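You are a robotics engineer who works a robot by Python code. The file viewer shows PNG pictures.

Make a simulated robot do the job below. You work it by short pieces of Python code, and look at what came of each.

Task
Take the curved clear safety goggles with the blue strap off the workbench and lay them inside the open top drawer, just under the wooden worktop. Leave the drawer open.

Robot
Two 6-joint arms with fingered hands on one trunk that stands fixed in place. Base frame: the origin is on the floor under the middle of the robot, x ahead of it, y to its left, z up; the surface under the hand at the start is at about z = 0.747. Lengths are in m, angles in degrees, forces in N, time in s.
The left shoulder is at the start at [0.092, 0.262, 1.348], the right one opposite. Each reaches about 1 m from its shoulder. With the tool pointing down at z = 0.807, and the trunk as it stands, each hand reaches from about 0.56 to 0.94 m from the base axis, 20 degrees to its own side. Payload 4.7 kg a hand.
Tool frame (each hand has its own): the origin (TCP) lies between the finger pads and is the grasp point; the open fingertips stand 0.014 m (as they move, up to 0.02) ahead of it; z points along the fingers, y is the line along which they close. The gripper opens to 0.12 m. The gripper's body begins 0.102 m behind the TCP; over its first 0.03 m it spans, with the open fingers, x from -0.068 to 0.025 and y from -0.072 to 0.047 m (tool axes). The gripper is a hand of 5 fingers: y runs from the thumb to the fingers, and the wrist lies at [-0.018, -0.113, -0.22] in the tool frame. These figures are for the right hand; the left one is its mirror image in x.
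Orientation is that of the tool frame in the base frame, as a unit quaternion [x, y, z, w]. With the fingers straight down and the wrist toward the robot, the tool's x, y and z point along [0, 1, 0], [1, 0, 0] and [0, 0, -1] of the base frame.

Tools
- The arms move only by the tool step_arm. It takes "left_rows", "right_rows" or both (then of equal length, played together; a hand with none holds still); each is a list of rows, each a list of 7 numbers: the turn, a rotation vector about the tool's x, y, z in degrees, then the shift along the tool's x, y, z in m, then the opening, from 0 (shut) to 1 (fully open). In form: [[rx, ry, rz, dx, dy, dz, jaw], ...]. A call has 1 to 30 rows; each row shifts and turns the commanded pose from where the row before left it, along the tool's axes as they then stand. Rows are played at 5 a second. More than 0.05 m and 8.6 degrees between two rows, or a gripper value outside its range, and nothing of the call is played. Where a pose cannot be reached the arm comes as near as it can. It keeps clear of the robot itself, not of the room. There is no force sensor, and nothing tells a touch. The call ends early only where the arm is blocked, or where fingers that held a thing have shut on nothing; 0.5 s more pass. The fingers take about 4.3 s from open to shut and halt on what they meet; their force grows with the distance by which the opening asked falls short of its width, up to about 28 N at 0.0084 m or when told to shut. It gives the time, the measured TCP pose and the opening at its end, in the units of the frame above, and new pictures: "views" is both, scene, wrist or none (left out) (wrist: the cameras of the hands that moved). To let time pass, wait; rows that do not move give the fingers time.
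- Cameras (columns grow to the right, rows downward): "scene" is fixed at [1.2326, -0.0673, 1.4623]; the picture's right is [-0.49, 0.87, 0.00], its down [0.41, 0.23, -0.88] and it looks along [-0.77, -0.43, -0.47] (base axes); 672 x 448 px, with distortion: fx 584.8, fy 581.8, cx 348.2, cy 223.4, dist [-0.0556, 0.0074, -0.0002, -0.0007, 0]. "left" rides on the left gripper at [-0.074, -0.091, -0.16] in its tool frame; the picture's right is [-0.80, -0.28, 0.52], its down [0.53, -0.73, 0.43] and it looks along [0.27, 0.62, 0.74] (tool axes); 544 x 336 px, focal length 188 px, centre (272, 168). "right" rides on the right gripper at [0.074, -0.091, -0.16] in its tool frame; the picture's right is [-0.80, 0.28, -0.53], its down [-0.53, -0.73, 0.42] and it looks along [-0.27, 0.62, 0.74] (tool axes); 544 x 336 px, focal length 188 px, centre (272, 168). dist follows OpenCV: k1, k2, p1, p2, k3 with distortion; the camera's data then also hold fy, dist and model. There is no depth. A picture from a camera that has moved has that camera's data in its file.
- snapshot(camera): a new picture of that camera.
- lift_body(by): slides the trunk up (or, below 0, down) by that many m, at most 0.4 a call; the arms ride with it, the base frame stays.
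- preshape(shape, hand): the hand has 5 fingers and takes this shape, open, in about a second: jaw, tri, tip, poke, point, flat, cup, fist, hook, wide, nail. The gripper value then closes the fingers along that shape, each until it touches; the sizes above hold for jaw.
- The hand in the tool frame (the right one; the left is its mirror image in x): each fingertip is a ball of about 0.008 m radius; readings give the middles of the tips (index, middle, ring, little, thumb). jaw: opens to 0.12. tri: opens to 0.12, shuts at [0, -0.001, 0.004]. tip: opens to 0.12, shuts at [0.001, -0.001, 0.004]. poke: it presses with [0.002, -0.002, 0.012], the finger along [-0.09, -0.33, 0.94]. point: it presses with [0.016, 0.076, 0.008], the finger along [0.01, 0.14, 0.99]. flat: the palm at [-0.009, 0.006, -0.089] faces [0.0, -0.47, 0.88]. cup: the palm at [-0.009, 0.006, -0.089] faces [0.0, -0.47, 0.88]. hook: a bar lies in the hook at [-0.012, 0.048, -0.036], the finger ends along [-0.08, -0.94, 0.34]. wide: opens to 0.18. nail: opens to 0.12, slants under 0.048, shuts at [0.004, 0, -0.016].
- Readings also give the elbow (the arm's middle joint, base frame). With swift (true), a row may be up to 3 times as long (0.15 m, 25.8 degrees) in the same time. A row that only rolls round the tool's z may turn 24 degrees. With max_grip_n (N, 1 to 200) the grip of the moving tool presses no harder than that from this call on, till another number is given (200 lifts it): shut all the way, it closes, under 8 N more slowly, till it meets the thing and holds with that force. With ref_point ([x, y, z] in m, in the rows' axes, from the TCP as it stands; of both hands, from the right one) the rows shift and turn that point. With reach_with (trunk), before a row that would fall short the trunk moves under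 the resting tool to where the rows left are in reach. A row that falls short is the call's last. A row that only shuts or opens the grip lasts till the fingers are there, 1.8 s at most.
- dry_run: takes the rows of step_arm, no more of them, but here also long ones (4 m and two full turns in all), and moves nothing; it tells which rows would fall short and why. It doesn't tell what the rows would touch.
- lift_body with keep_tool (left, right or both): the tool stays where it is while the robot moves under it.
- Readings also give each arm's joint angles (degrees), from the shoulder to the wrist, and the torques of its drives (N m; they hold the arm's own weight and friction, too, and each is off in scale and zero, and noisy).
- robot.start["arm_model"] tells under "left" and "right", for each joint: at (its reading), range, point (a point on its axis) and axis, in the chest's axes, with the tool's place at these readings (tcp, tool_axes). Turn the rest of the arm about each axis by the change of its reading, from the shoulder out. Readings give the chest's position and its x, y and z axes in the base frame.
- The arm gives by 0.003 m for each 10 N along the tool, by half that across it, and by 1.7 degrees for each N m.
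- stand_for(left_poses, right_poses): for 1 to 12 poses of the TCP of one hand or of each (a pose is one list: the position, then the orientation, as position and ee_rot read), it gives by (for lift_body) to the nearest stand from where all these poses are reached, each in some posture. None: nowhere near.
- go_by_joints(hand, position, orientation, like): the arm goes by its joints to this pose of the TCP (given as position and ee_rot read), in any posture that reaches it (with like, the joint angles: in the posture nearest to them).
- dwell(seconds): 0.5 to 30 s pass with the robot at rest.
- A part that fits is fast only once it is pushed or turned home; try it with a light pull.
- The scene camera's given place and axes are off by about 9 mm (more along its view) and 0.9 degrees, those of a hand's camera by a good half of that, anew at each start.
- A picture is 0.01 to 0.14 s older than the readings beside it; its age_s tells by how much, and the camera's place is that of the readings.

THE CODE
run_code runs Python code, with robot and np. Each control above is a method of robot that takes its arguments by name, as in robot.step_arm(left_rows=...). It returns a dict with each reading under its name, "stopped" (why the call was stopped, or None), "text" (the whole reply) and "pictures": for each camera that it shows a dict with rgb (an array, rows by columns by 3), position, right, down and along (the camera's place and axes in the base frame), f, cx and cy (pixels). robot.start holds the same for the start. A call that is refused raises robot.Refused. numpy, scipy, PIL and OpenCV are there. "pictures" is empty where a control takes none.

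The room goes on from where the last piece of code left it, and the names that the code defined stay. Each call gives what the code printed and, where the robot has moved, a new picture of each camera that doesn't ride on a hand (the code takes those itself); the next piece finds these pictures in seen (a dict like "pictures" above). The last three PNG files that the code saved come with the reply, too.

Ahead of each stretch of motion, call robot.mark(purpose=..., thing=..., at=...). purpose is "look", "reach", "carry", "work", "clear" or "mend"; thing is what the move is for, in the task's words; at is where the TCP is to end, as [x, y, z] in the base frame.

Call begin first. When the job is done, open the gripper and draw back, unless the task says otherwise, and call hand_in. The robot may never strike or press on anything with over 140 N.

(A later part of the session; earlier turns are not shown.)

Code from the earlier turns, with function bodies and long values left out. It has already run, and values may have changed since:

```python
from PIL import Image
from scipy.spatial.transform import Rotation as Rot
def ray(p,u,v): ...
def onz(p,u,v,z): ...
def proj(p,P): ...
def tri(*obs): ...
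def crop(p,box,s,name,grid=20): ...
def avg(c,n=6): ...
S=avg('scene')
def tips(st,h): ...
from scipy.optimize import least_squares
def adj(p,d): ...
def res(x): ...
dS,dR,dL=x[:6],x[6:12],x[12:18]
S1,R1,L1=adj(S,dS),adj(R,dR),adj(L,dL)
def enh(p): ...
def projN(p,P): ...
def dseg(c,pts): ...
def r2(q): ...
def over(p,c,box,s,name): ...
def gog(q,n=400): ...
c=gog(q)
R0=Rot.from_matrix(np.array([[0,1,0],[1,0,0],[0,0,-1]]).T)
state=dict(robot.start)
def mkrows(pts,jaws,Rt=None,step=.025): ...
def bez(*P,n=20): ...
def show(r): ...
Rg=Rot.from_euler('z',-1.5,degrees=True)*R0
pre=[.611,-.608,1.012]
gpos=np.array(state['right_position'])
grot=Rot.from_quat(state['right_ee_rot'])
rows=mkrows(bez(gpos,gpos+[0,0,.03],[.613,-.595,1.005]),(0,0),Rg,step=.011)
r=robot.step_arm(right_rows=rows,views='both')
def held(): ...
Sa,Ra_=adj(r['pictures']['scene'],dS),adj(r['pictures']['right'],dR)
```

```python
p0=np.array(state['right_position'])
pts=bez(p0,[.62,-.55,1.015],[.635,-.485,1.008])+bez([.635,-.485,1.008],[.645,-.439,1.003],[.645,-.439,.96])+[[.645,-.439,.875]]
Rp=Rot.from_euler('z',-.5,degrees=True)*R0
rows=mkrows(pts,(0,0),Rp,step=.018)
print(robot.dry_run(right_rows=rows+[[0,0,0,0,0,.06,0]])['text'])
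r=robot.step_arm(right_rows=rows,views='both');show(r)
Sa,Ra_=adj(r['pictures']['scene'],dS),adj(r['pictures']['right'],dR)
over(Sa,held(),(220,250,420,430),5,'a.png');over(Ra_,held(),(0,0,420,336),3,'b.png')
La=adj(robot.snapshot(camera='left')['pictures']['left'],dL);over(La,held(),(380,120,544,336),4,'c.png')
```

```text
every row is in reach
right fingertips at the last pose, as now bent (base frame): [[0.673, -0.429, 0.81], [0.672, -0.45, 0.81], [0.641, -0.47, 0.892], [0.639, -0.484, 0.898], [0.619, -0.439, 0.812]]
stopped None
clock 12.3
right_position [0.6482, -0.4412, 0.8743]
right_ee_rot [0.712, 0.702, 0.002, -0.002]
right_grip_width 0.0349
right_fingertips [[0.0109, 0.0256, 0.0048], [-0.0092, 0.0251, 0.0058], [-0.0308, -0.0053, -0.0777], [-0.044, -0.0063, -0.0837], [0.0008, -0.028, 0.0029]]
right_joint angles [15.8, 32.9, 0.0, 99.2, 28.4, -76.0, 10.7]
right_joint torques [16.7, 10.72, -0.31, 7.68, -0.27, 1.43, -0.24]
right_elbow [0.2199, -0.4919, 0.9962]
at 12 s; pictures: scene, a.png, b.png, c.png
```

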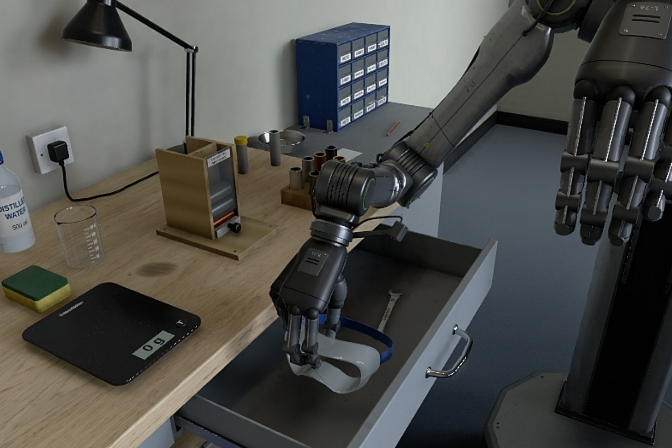

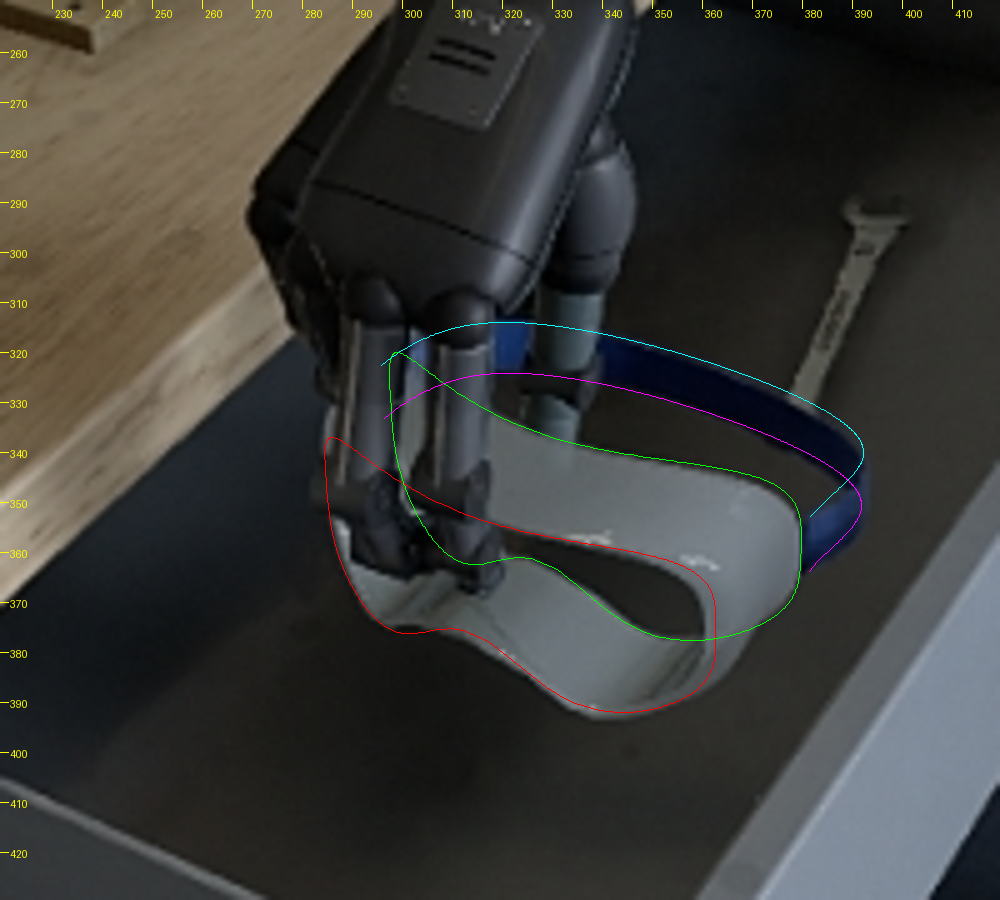

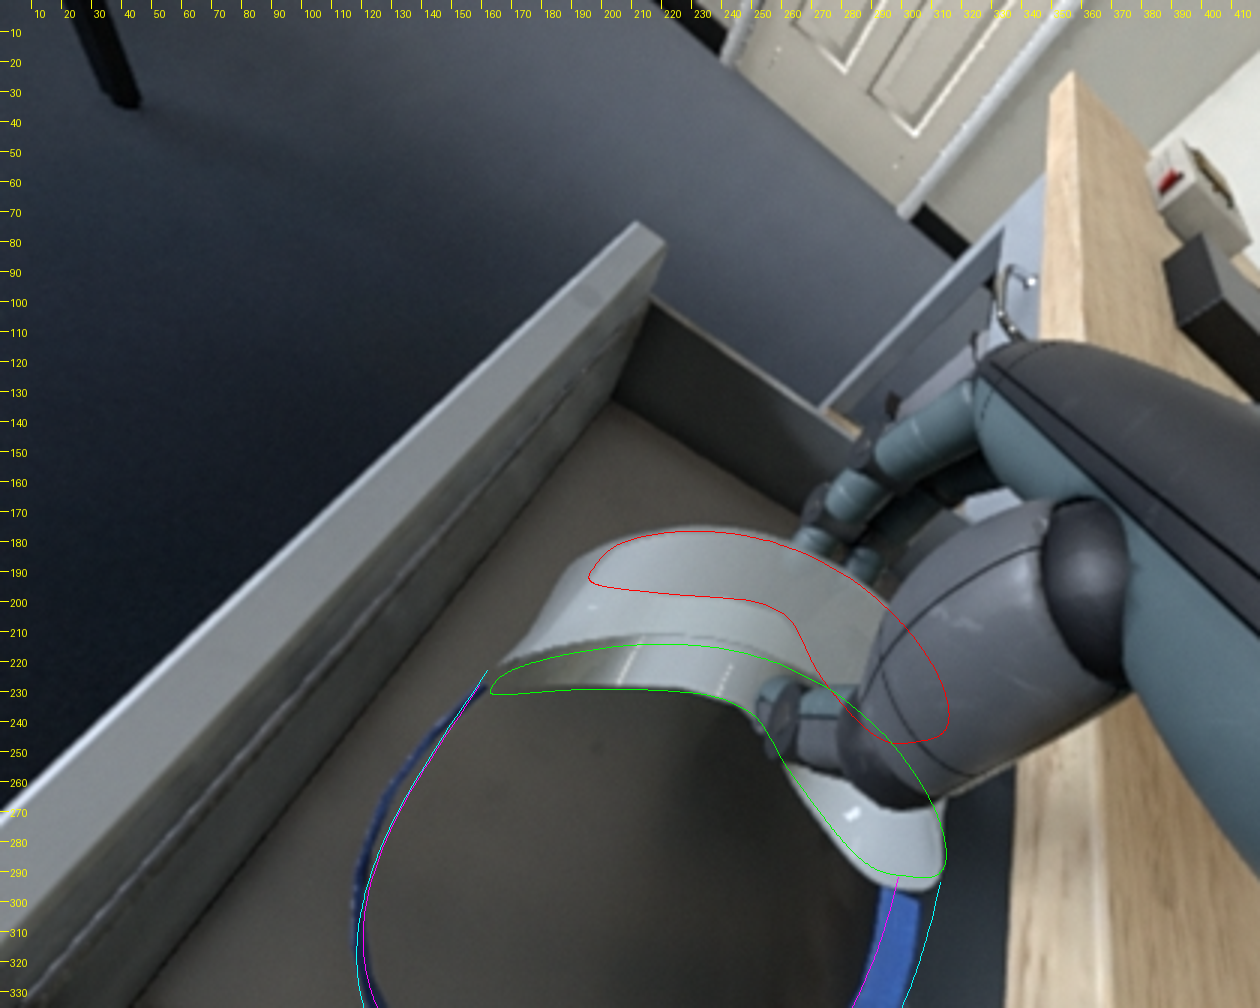

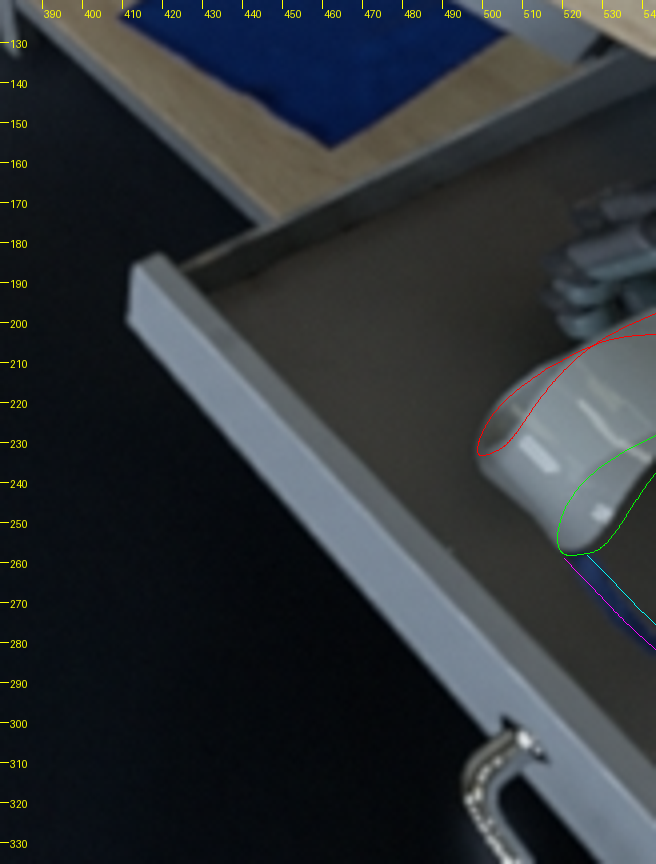

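```python
print('floor corner',tri((Ra_,204,132),(R1,191,110)))
print('front corner',tri((Ra_,211.5,73.5),(R1,192.5,73)))
print(state['chest position'],state['trunk travel left (down, up)'])
am=robot.start['arm_model']['right']
def fk(j,ch,ax):
    Rm=np.eye(3);t=np.zeros(3);pts=[]
    for i in range(7):
        p=np.array(am['point'][i]);a=np.array(am['axis'][i]);pts.append(Rm@p+t)
        Ri=Rot.from_rotvec(a*np.radians(j[i]-am['at'][i])).as_matrix()
        t=t+Rm@(p-Ri@p);Rm=Rm@Ri
    A=np.array(ax).T
    return A@(Rm@am['tcp']+t)+ch,A@Rm@np.array(am['tool_axes']).T,[A@p+ch for p in pts]
ch=np.array(state['chest position']);ax=state['chest axes'];j0=np.array(state['right_joint angles'])
P,M,pp=fk(j0,ch,ax);print(P,pp[3]);off=P-state['right_position']
for tgt,yw in (([.648,-.441,.816],-.5),([.65,-.432,.816],-.5),([.655,-.432,.816],-4)):
    Rt=(Rot.from_euler('z',yw,degrees=True)*R0).as_matrix()
    def f(j):
        P,M,_=fk(j,ch,ax);return np.r_[(P-off-tgt)*10,Rot.from_matrix(M@Rt.T).as_rotvec(),j[2]]
    j=least_squares(f,j0).x;e=fk(j,ch,ax)[2];print(tgt,j.round(0),e[3],e[4],np.hypot(e[3][1]+.551,e[3][2]-.897))
print(proj(Sa,state['right_elbow']),np.linalg.norm(Sa['position']-state['right_elbow']))
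print([ (k.min(0),k.max(0)) for k in held()])
crop(Sa,(300,90,500,270),6,'a.png',10)
```

```text
floor corner (array([ 0.8043, -0.3247,  0.7185]), [0.0002, 0.0002])
front corner (array([ 0.8045, -0.3003,  0.8441]), [0.0008, 0.0008])
[0.0053, -0.0028, 1.3308] [-0.808, 0.132]
[ 0.6434 -0.4369  0.8781] [ 0.2193 -0.4901  0.9968]
[0.648, -0.441, 0.816] [ 14.  29.  -0.  93.  26. -69.   6.] [ 0.208  -0.4687  0.9791] [ 0.3171 -0.4744  0.9803] 0.11622837654134266
[0.65, -0.432, 0.816] [ 14.  28.   0.  93.  25. -69.   6.] [ 0.2107 -0.4614  0.976 ] [ 0.3198 -0.4662  0.978 ] 0.11943289073276056
[0.655, -0.432, 0.816] [ 15.  27.   0.  93.  22. -70.  10.] [ 0.2153 -0.455   0.9742] [ 0.3244 -0.4593  0.9767] 0.12323059233619708
[405.3133 171.9925] 1.192923448613991
[(array([ 0.6399, -0.5106,  0.813 ]), array([ 0.6664, -0.3687,  0.8807])), (array([ 0.5941, -0.5156,  0.8093]), array([ 0.6259, -0.3624,  0.8834])), (array([ 0.5085, -0.5188,  0.8306]), array([ 0.596 , -0.3594,  0.8602])), (array([ 0.5087, -0.5186,  0.8085]), array([ 0.5962, -0.3592,  0.838 ]))]
at 12 s; pictures: a.png
```

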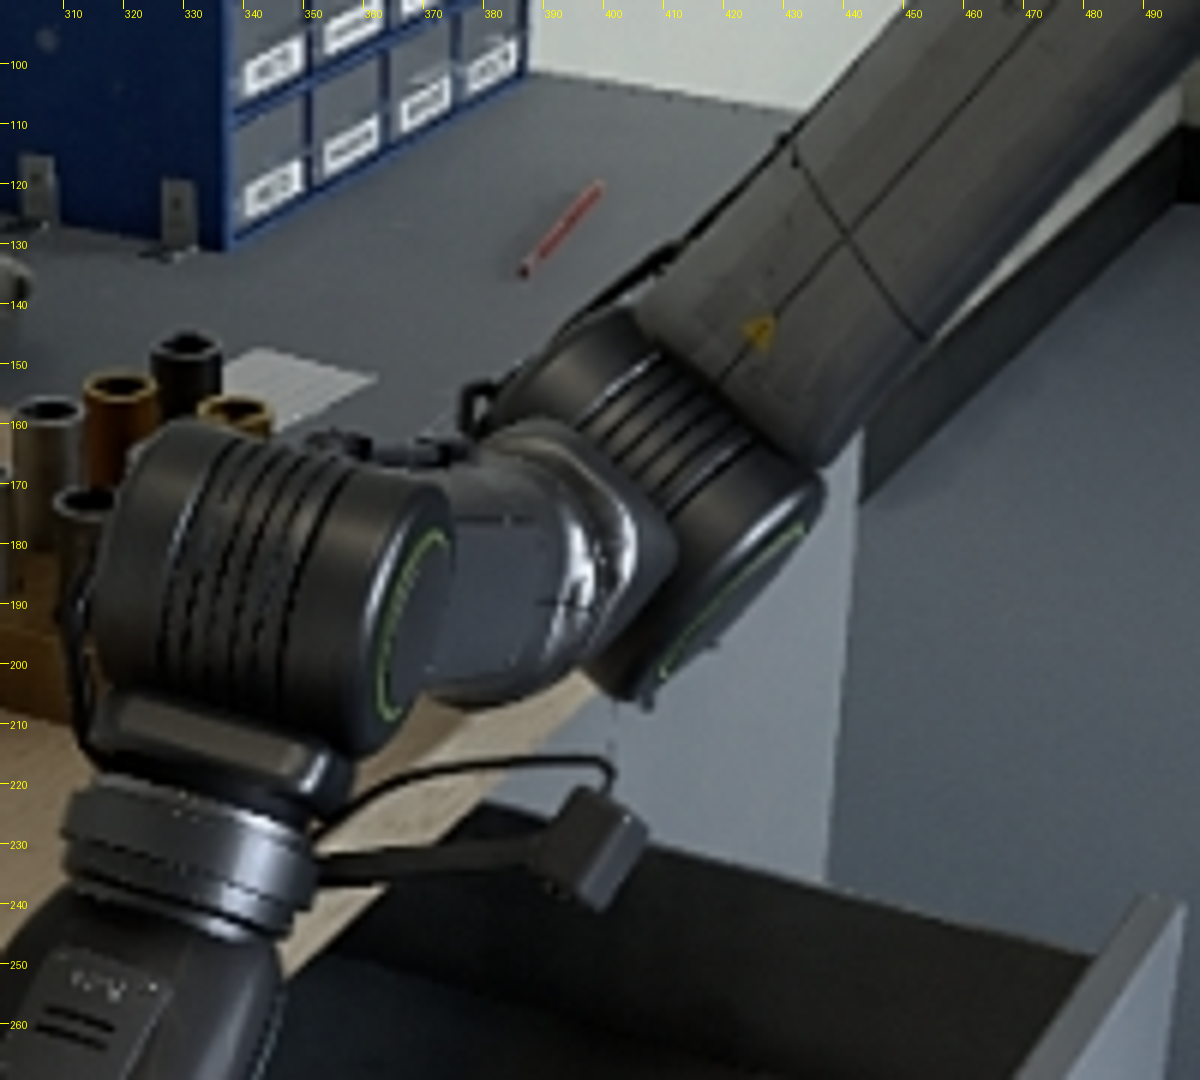

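```python
print('stain',tri((Sa,345.5,399.5),(L1,523.5,244.5),(R1,184,166),(Ra_,200,248)))
print('floor corner',tri((Ra_,204,132),(R1,191,110),(L1,430,194.5)))
```

```text
stain (array([ 0.6108, -0.4144,  0.7473]), [0.0011, 0.0007, 0.0005, 0.0004])
floor corner (array([ 0.7733, -0.3371,  0.7611]), [0.0072, 0.0044, 0.01])
at 12 s; pictures: none, as the robot has not moved
```

```python
rows=[[0,0,0,0,0,dz,0] for dz in (.008,.013,.013,.011,.007,.004,.003)]
r=robot.step_arm(right_rows=rows,views='both');show(r)
Sa,Ra_=adj(r['pictures']['scene'],dS),adj(r['pictures']['right'],dR)
over(Sa,held(),(220,268,420,448),5,'a.png');over(Ra_,held(),(0,0,420,336),3,'b.png')
```

```text
stopped None
clock 14.2
right_position [0.6467, -0.4385, 0.8149]
right_ee_rot [0.712, 0.702, 0.003, -0.001]
right_grip_width 0.0347
right_fingertips [[0.0109, 0.0256, 0.0048], [-0.0092, 0.0251, 0.0058], [-0.0308, -0.0053, -0.0777], [-0.044, -0.0063, -0.0837], [-0.0008, -0.0284, 0.0029]]
right_joint angles [13.9, 29.2, 0.0, 92.7, 25.8, -68.5, 6.8]
right_joint torques [16.35, 9.78, -0.12, 8.0, -0.16, 1.41, -0.23]
right_elbow [0.2034, -0.4704, 0.9782]
at 14 s; pictures: scene, a.png, b.png
```

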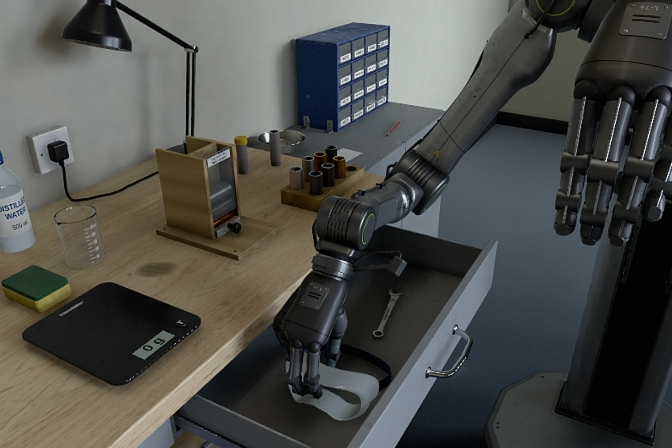

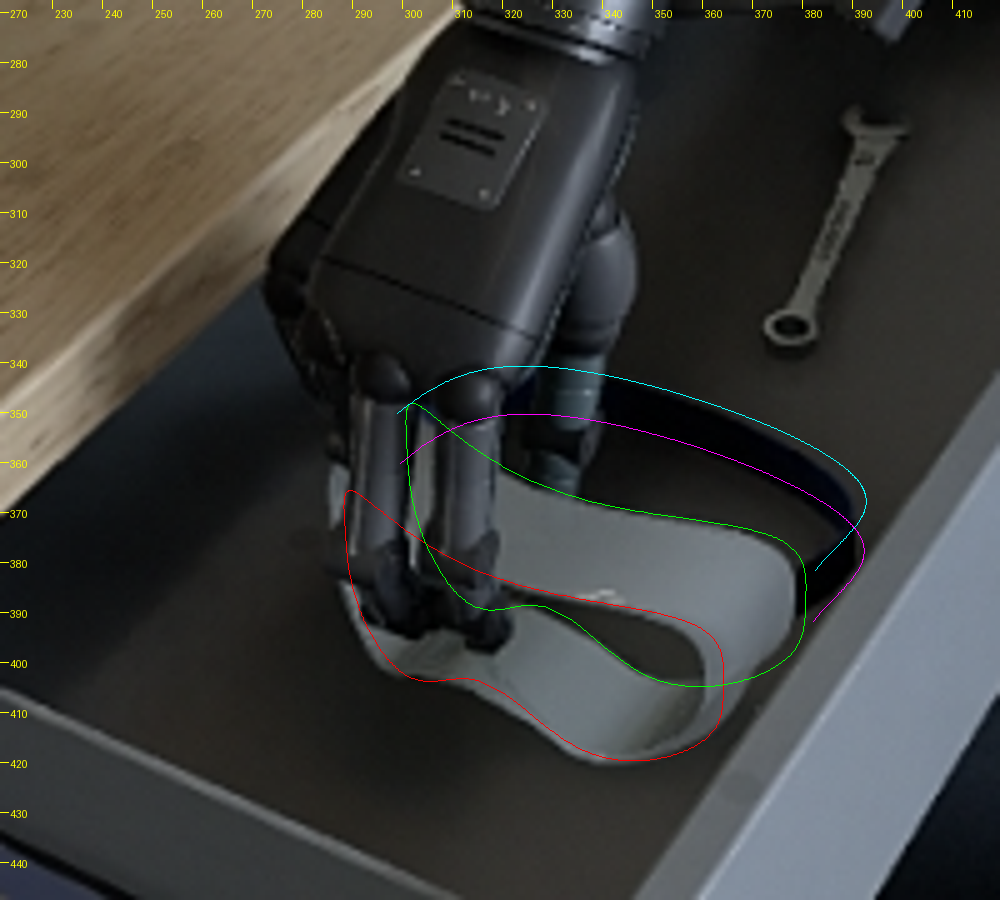

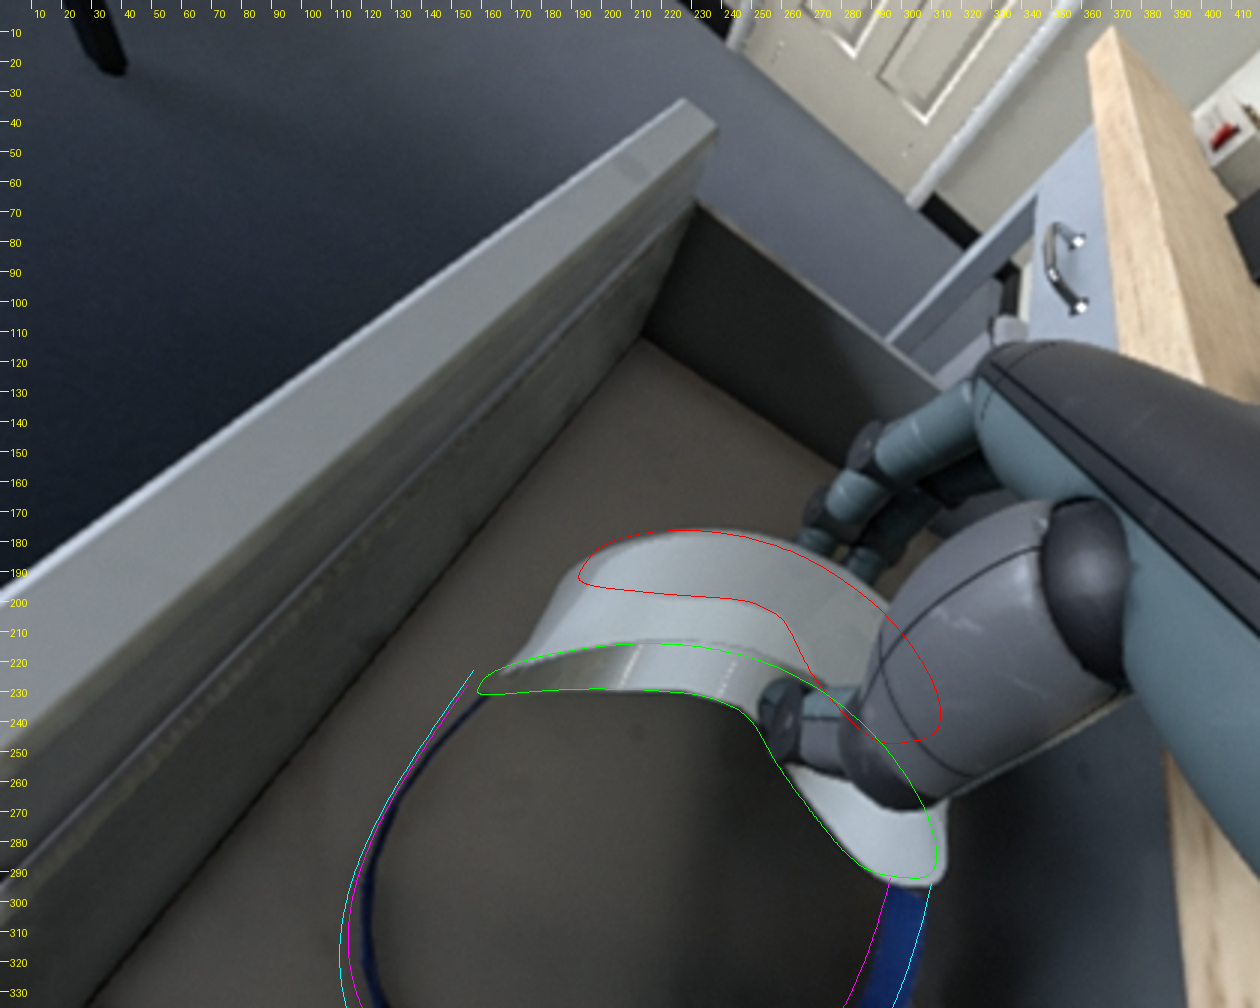

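```python
robot.mark(purpose='clear',thing='safety goggles',at=[.62,-.44,1.03])
p0=np.array(state['right_position'])
rows=[[0,0,0,0,0,0,.42],[0,0,0,0,0,0,.62]]+mkrows([p0+[0,0,.06]]+bez(p0+[0,0,.06],p0+[0,0,.15],[.62,-.44,1.03]),(.62,.8),None,step=.024)
r=robot.step_arm(right_rows=rows,views='both');show(r)
Sa,Ra_=adj(r['pictures']['scene'],dS),adj(r['pictures']['right'],dR)
crop(Sa,(160,200,520,448),3,'a.png');crop(Ra_,(0,0,544,336),2,'b.png')
dif=np.abs(Sa['rgb'].astype(int)-S['rgb']).max(2);Image.fromarray(np.clip(dif*4,0,255).astype(np.uint8)).save('c.png')
```

```text
stopped None
clock 18.9
right_position [0.6205, -0.4413, 1.0302]
right_ee_rot [0.713, 0.701, 0.003, -0.001]
right_grip_width 0.0942
right_fingertips [[0.01, 0.0554, 0.0054], [-0.0101, 0.0566, 0.004], [-0.0297, -0.0091, -0.0669], [-0.0436, -0.0091, -0.0745], [-0.0001, -0.0578, 0.0031]]
right_joint angles [22.1, 46.4, 0.0, 114.6, 40.8, -92.5, 24.0]
right_joint torques [17.18, 13.29, -0.35, 4.09, -0.45, 1.31, -0.15]
right_elbow [0.2479, -0.5614, 1.0788]
at 19 s; pictures: scene, a.png, b.png, c.png
```

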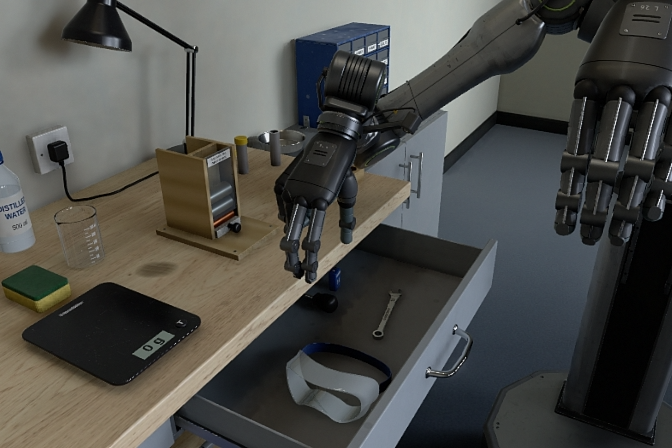

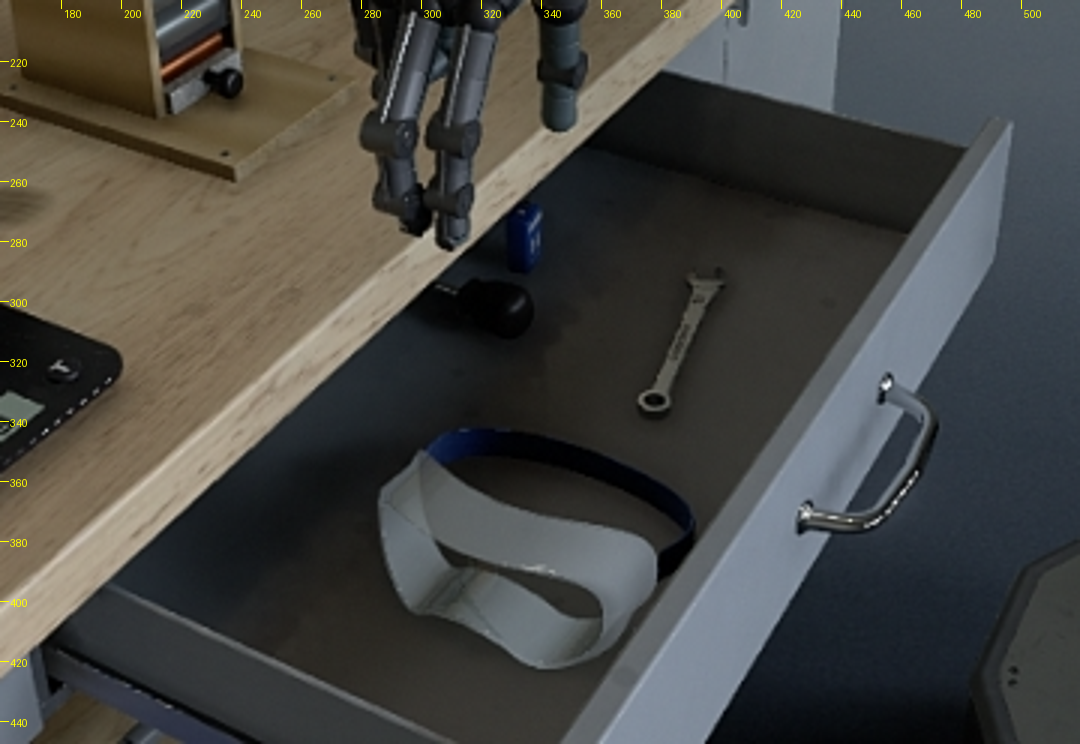

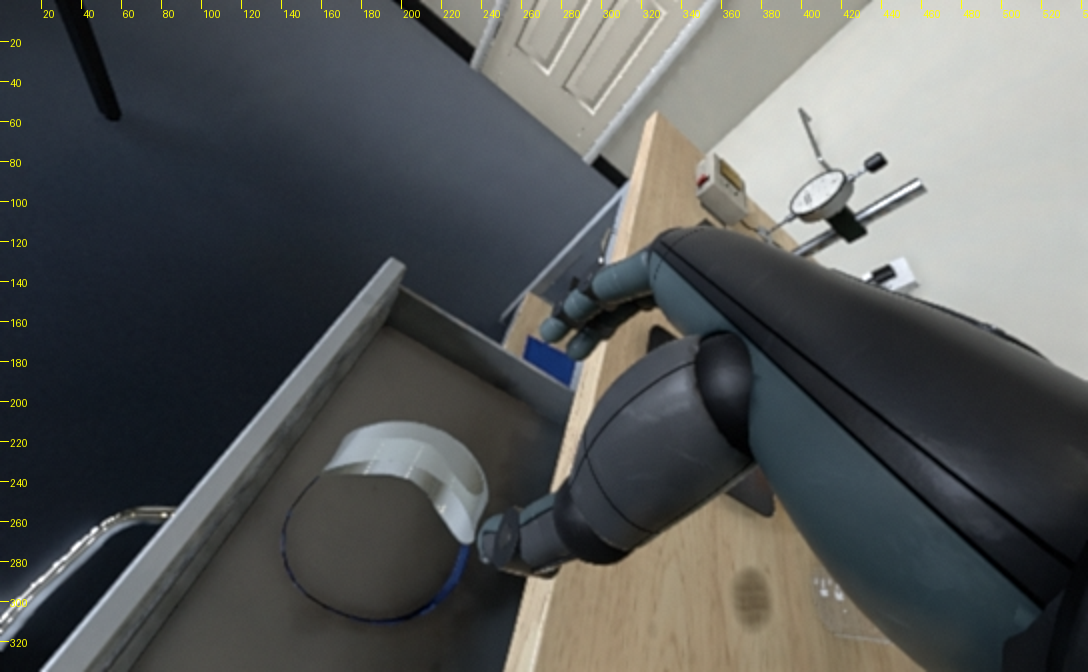

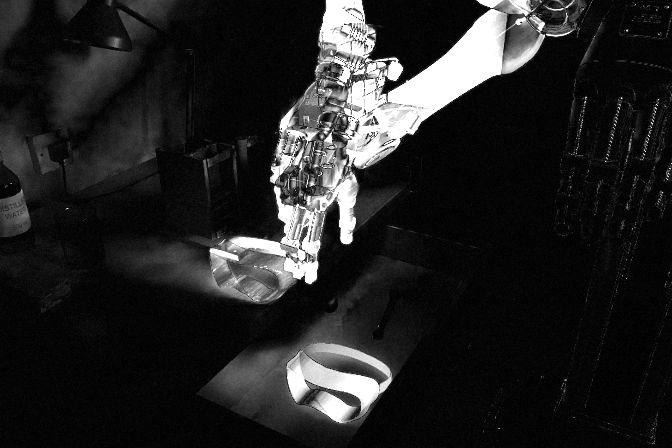

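Request:
hand_in()

```text
Handed in.
```

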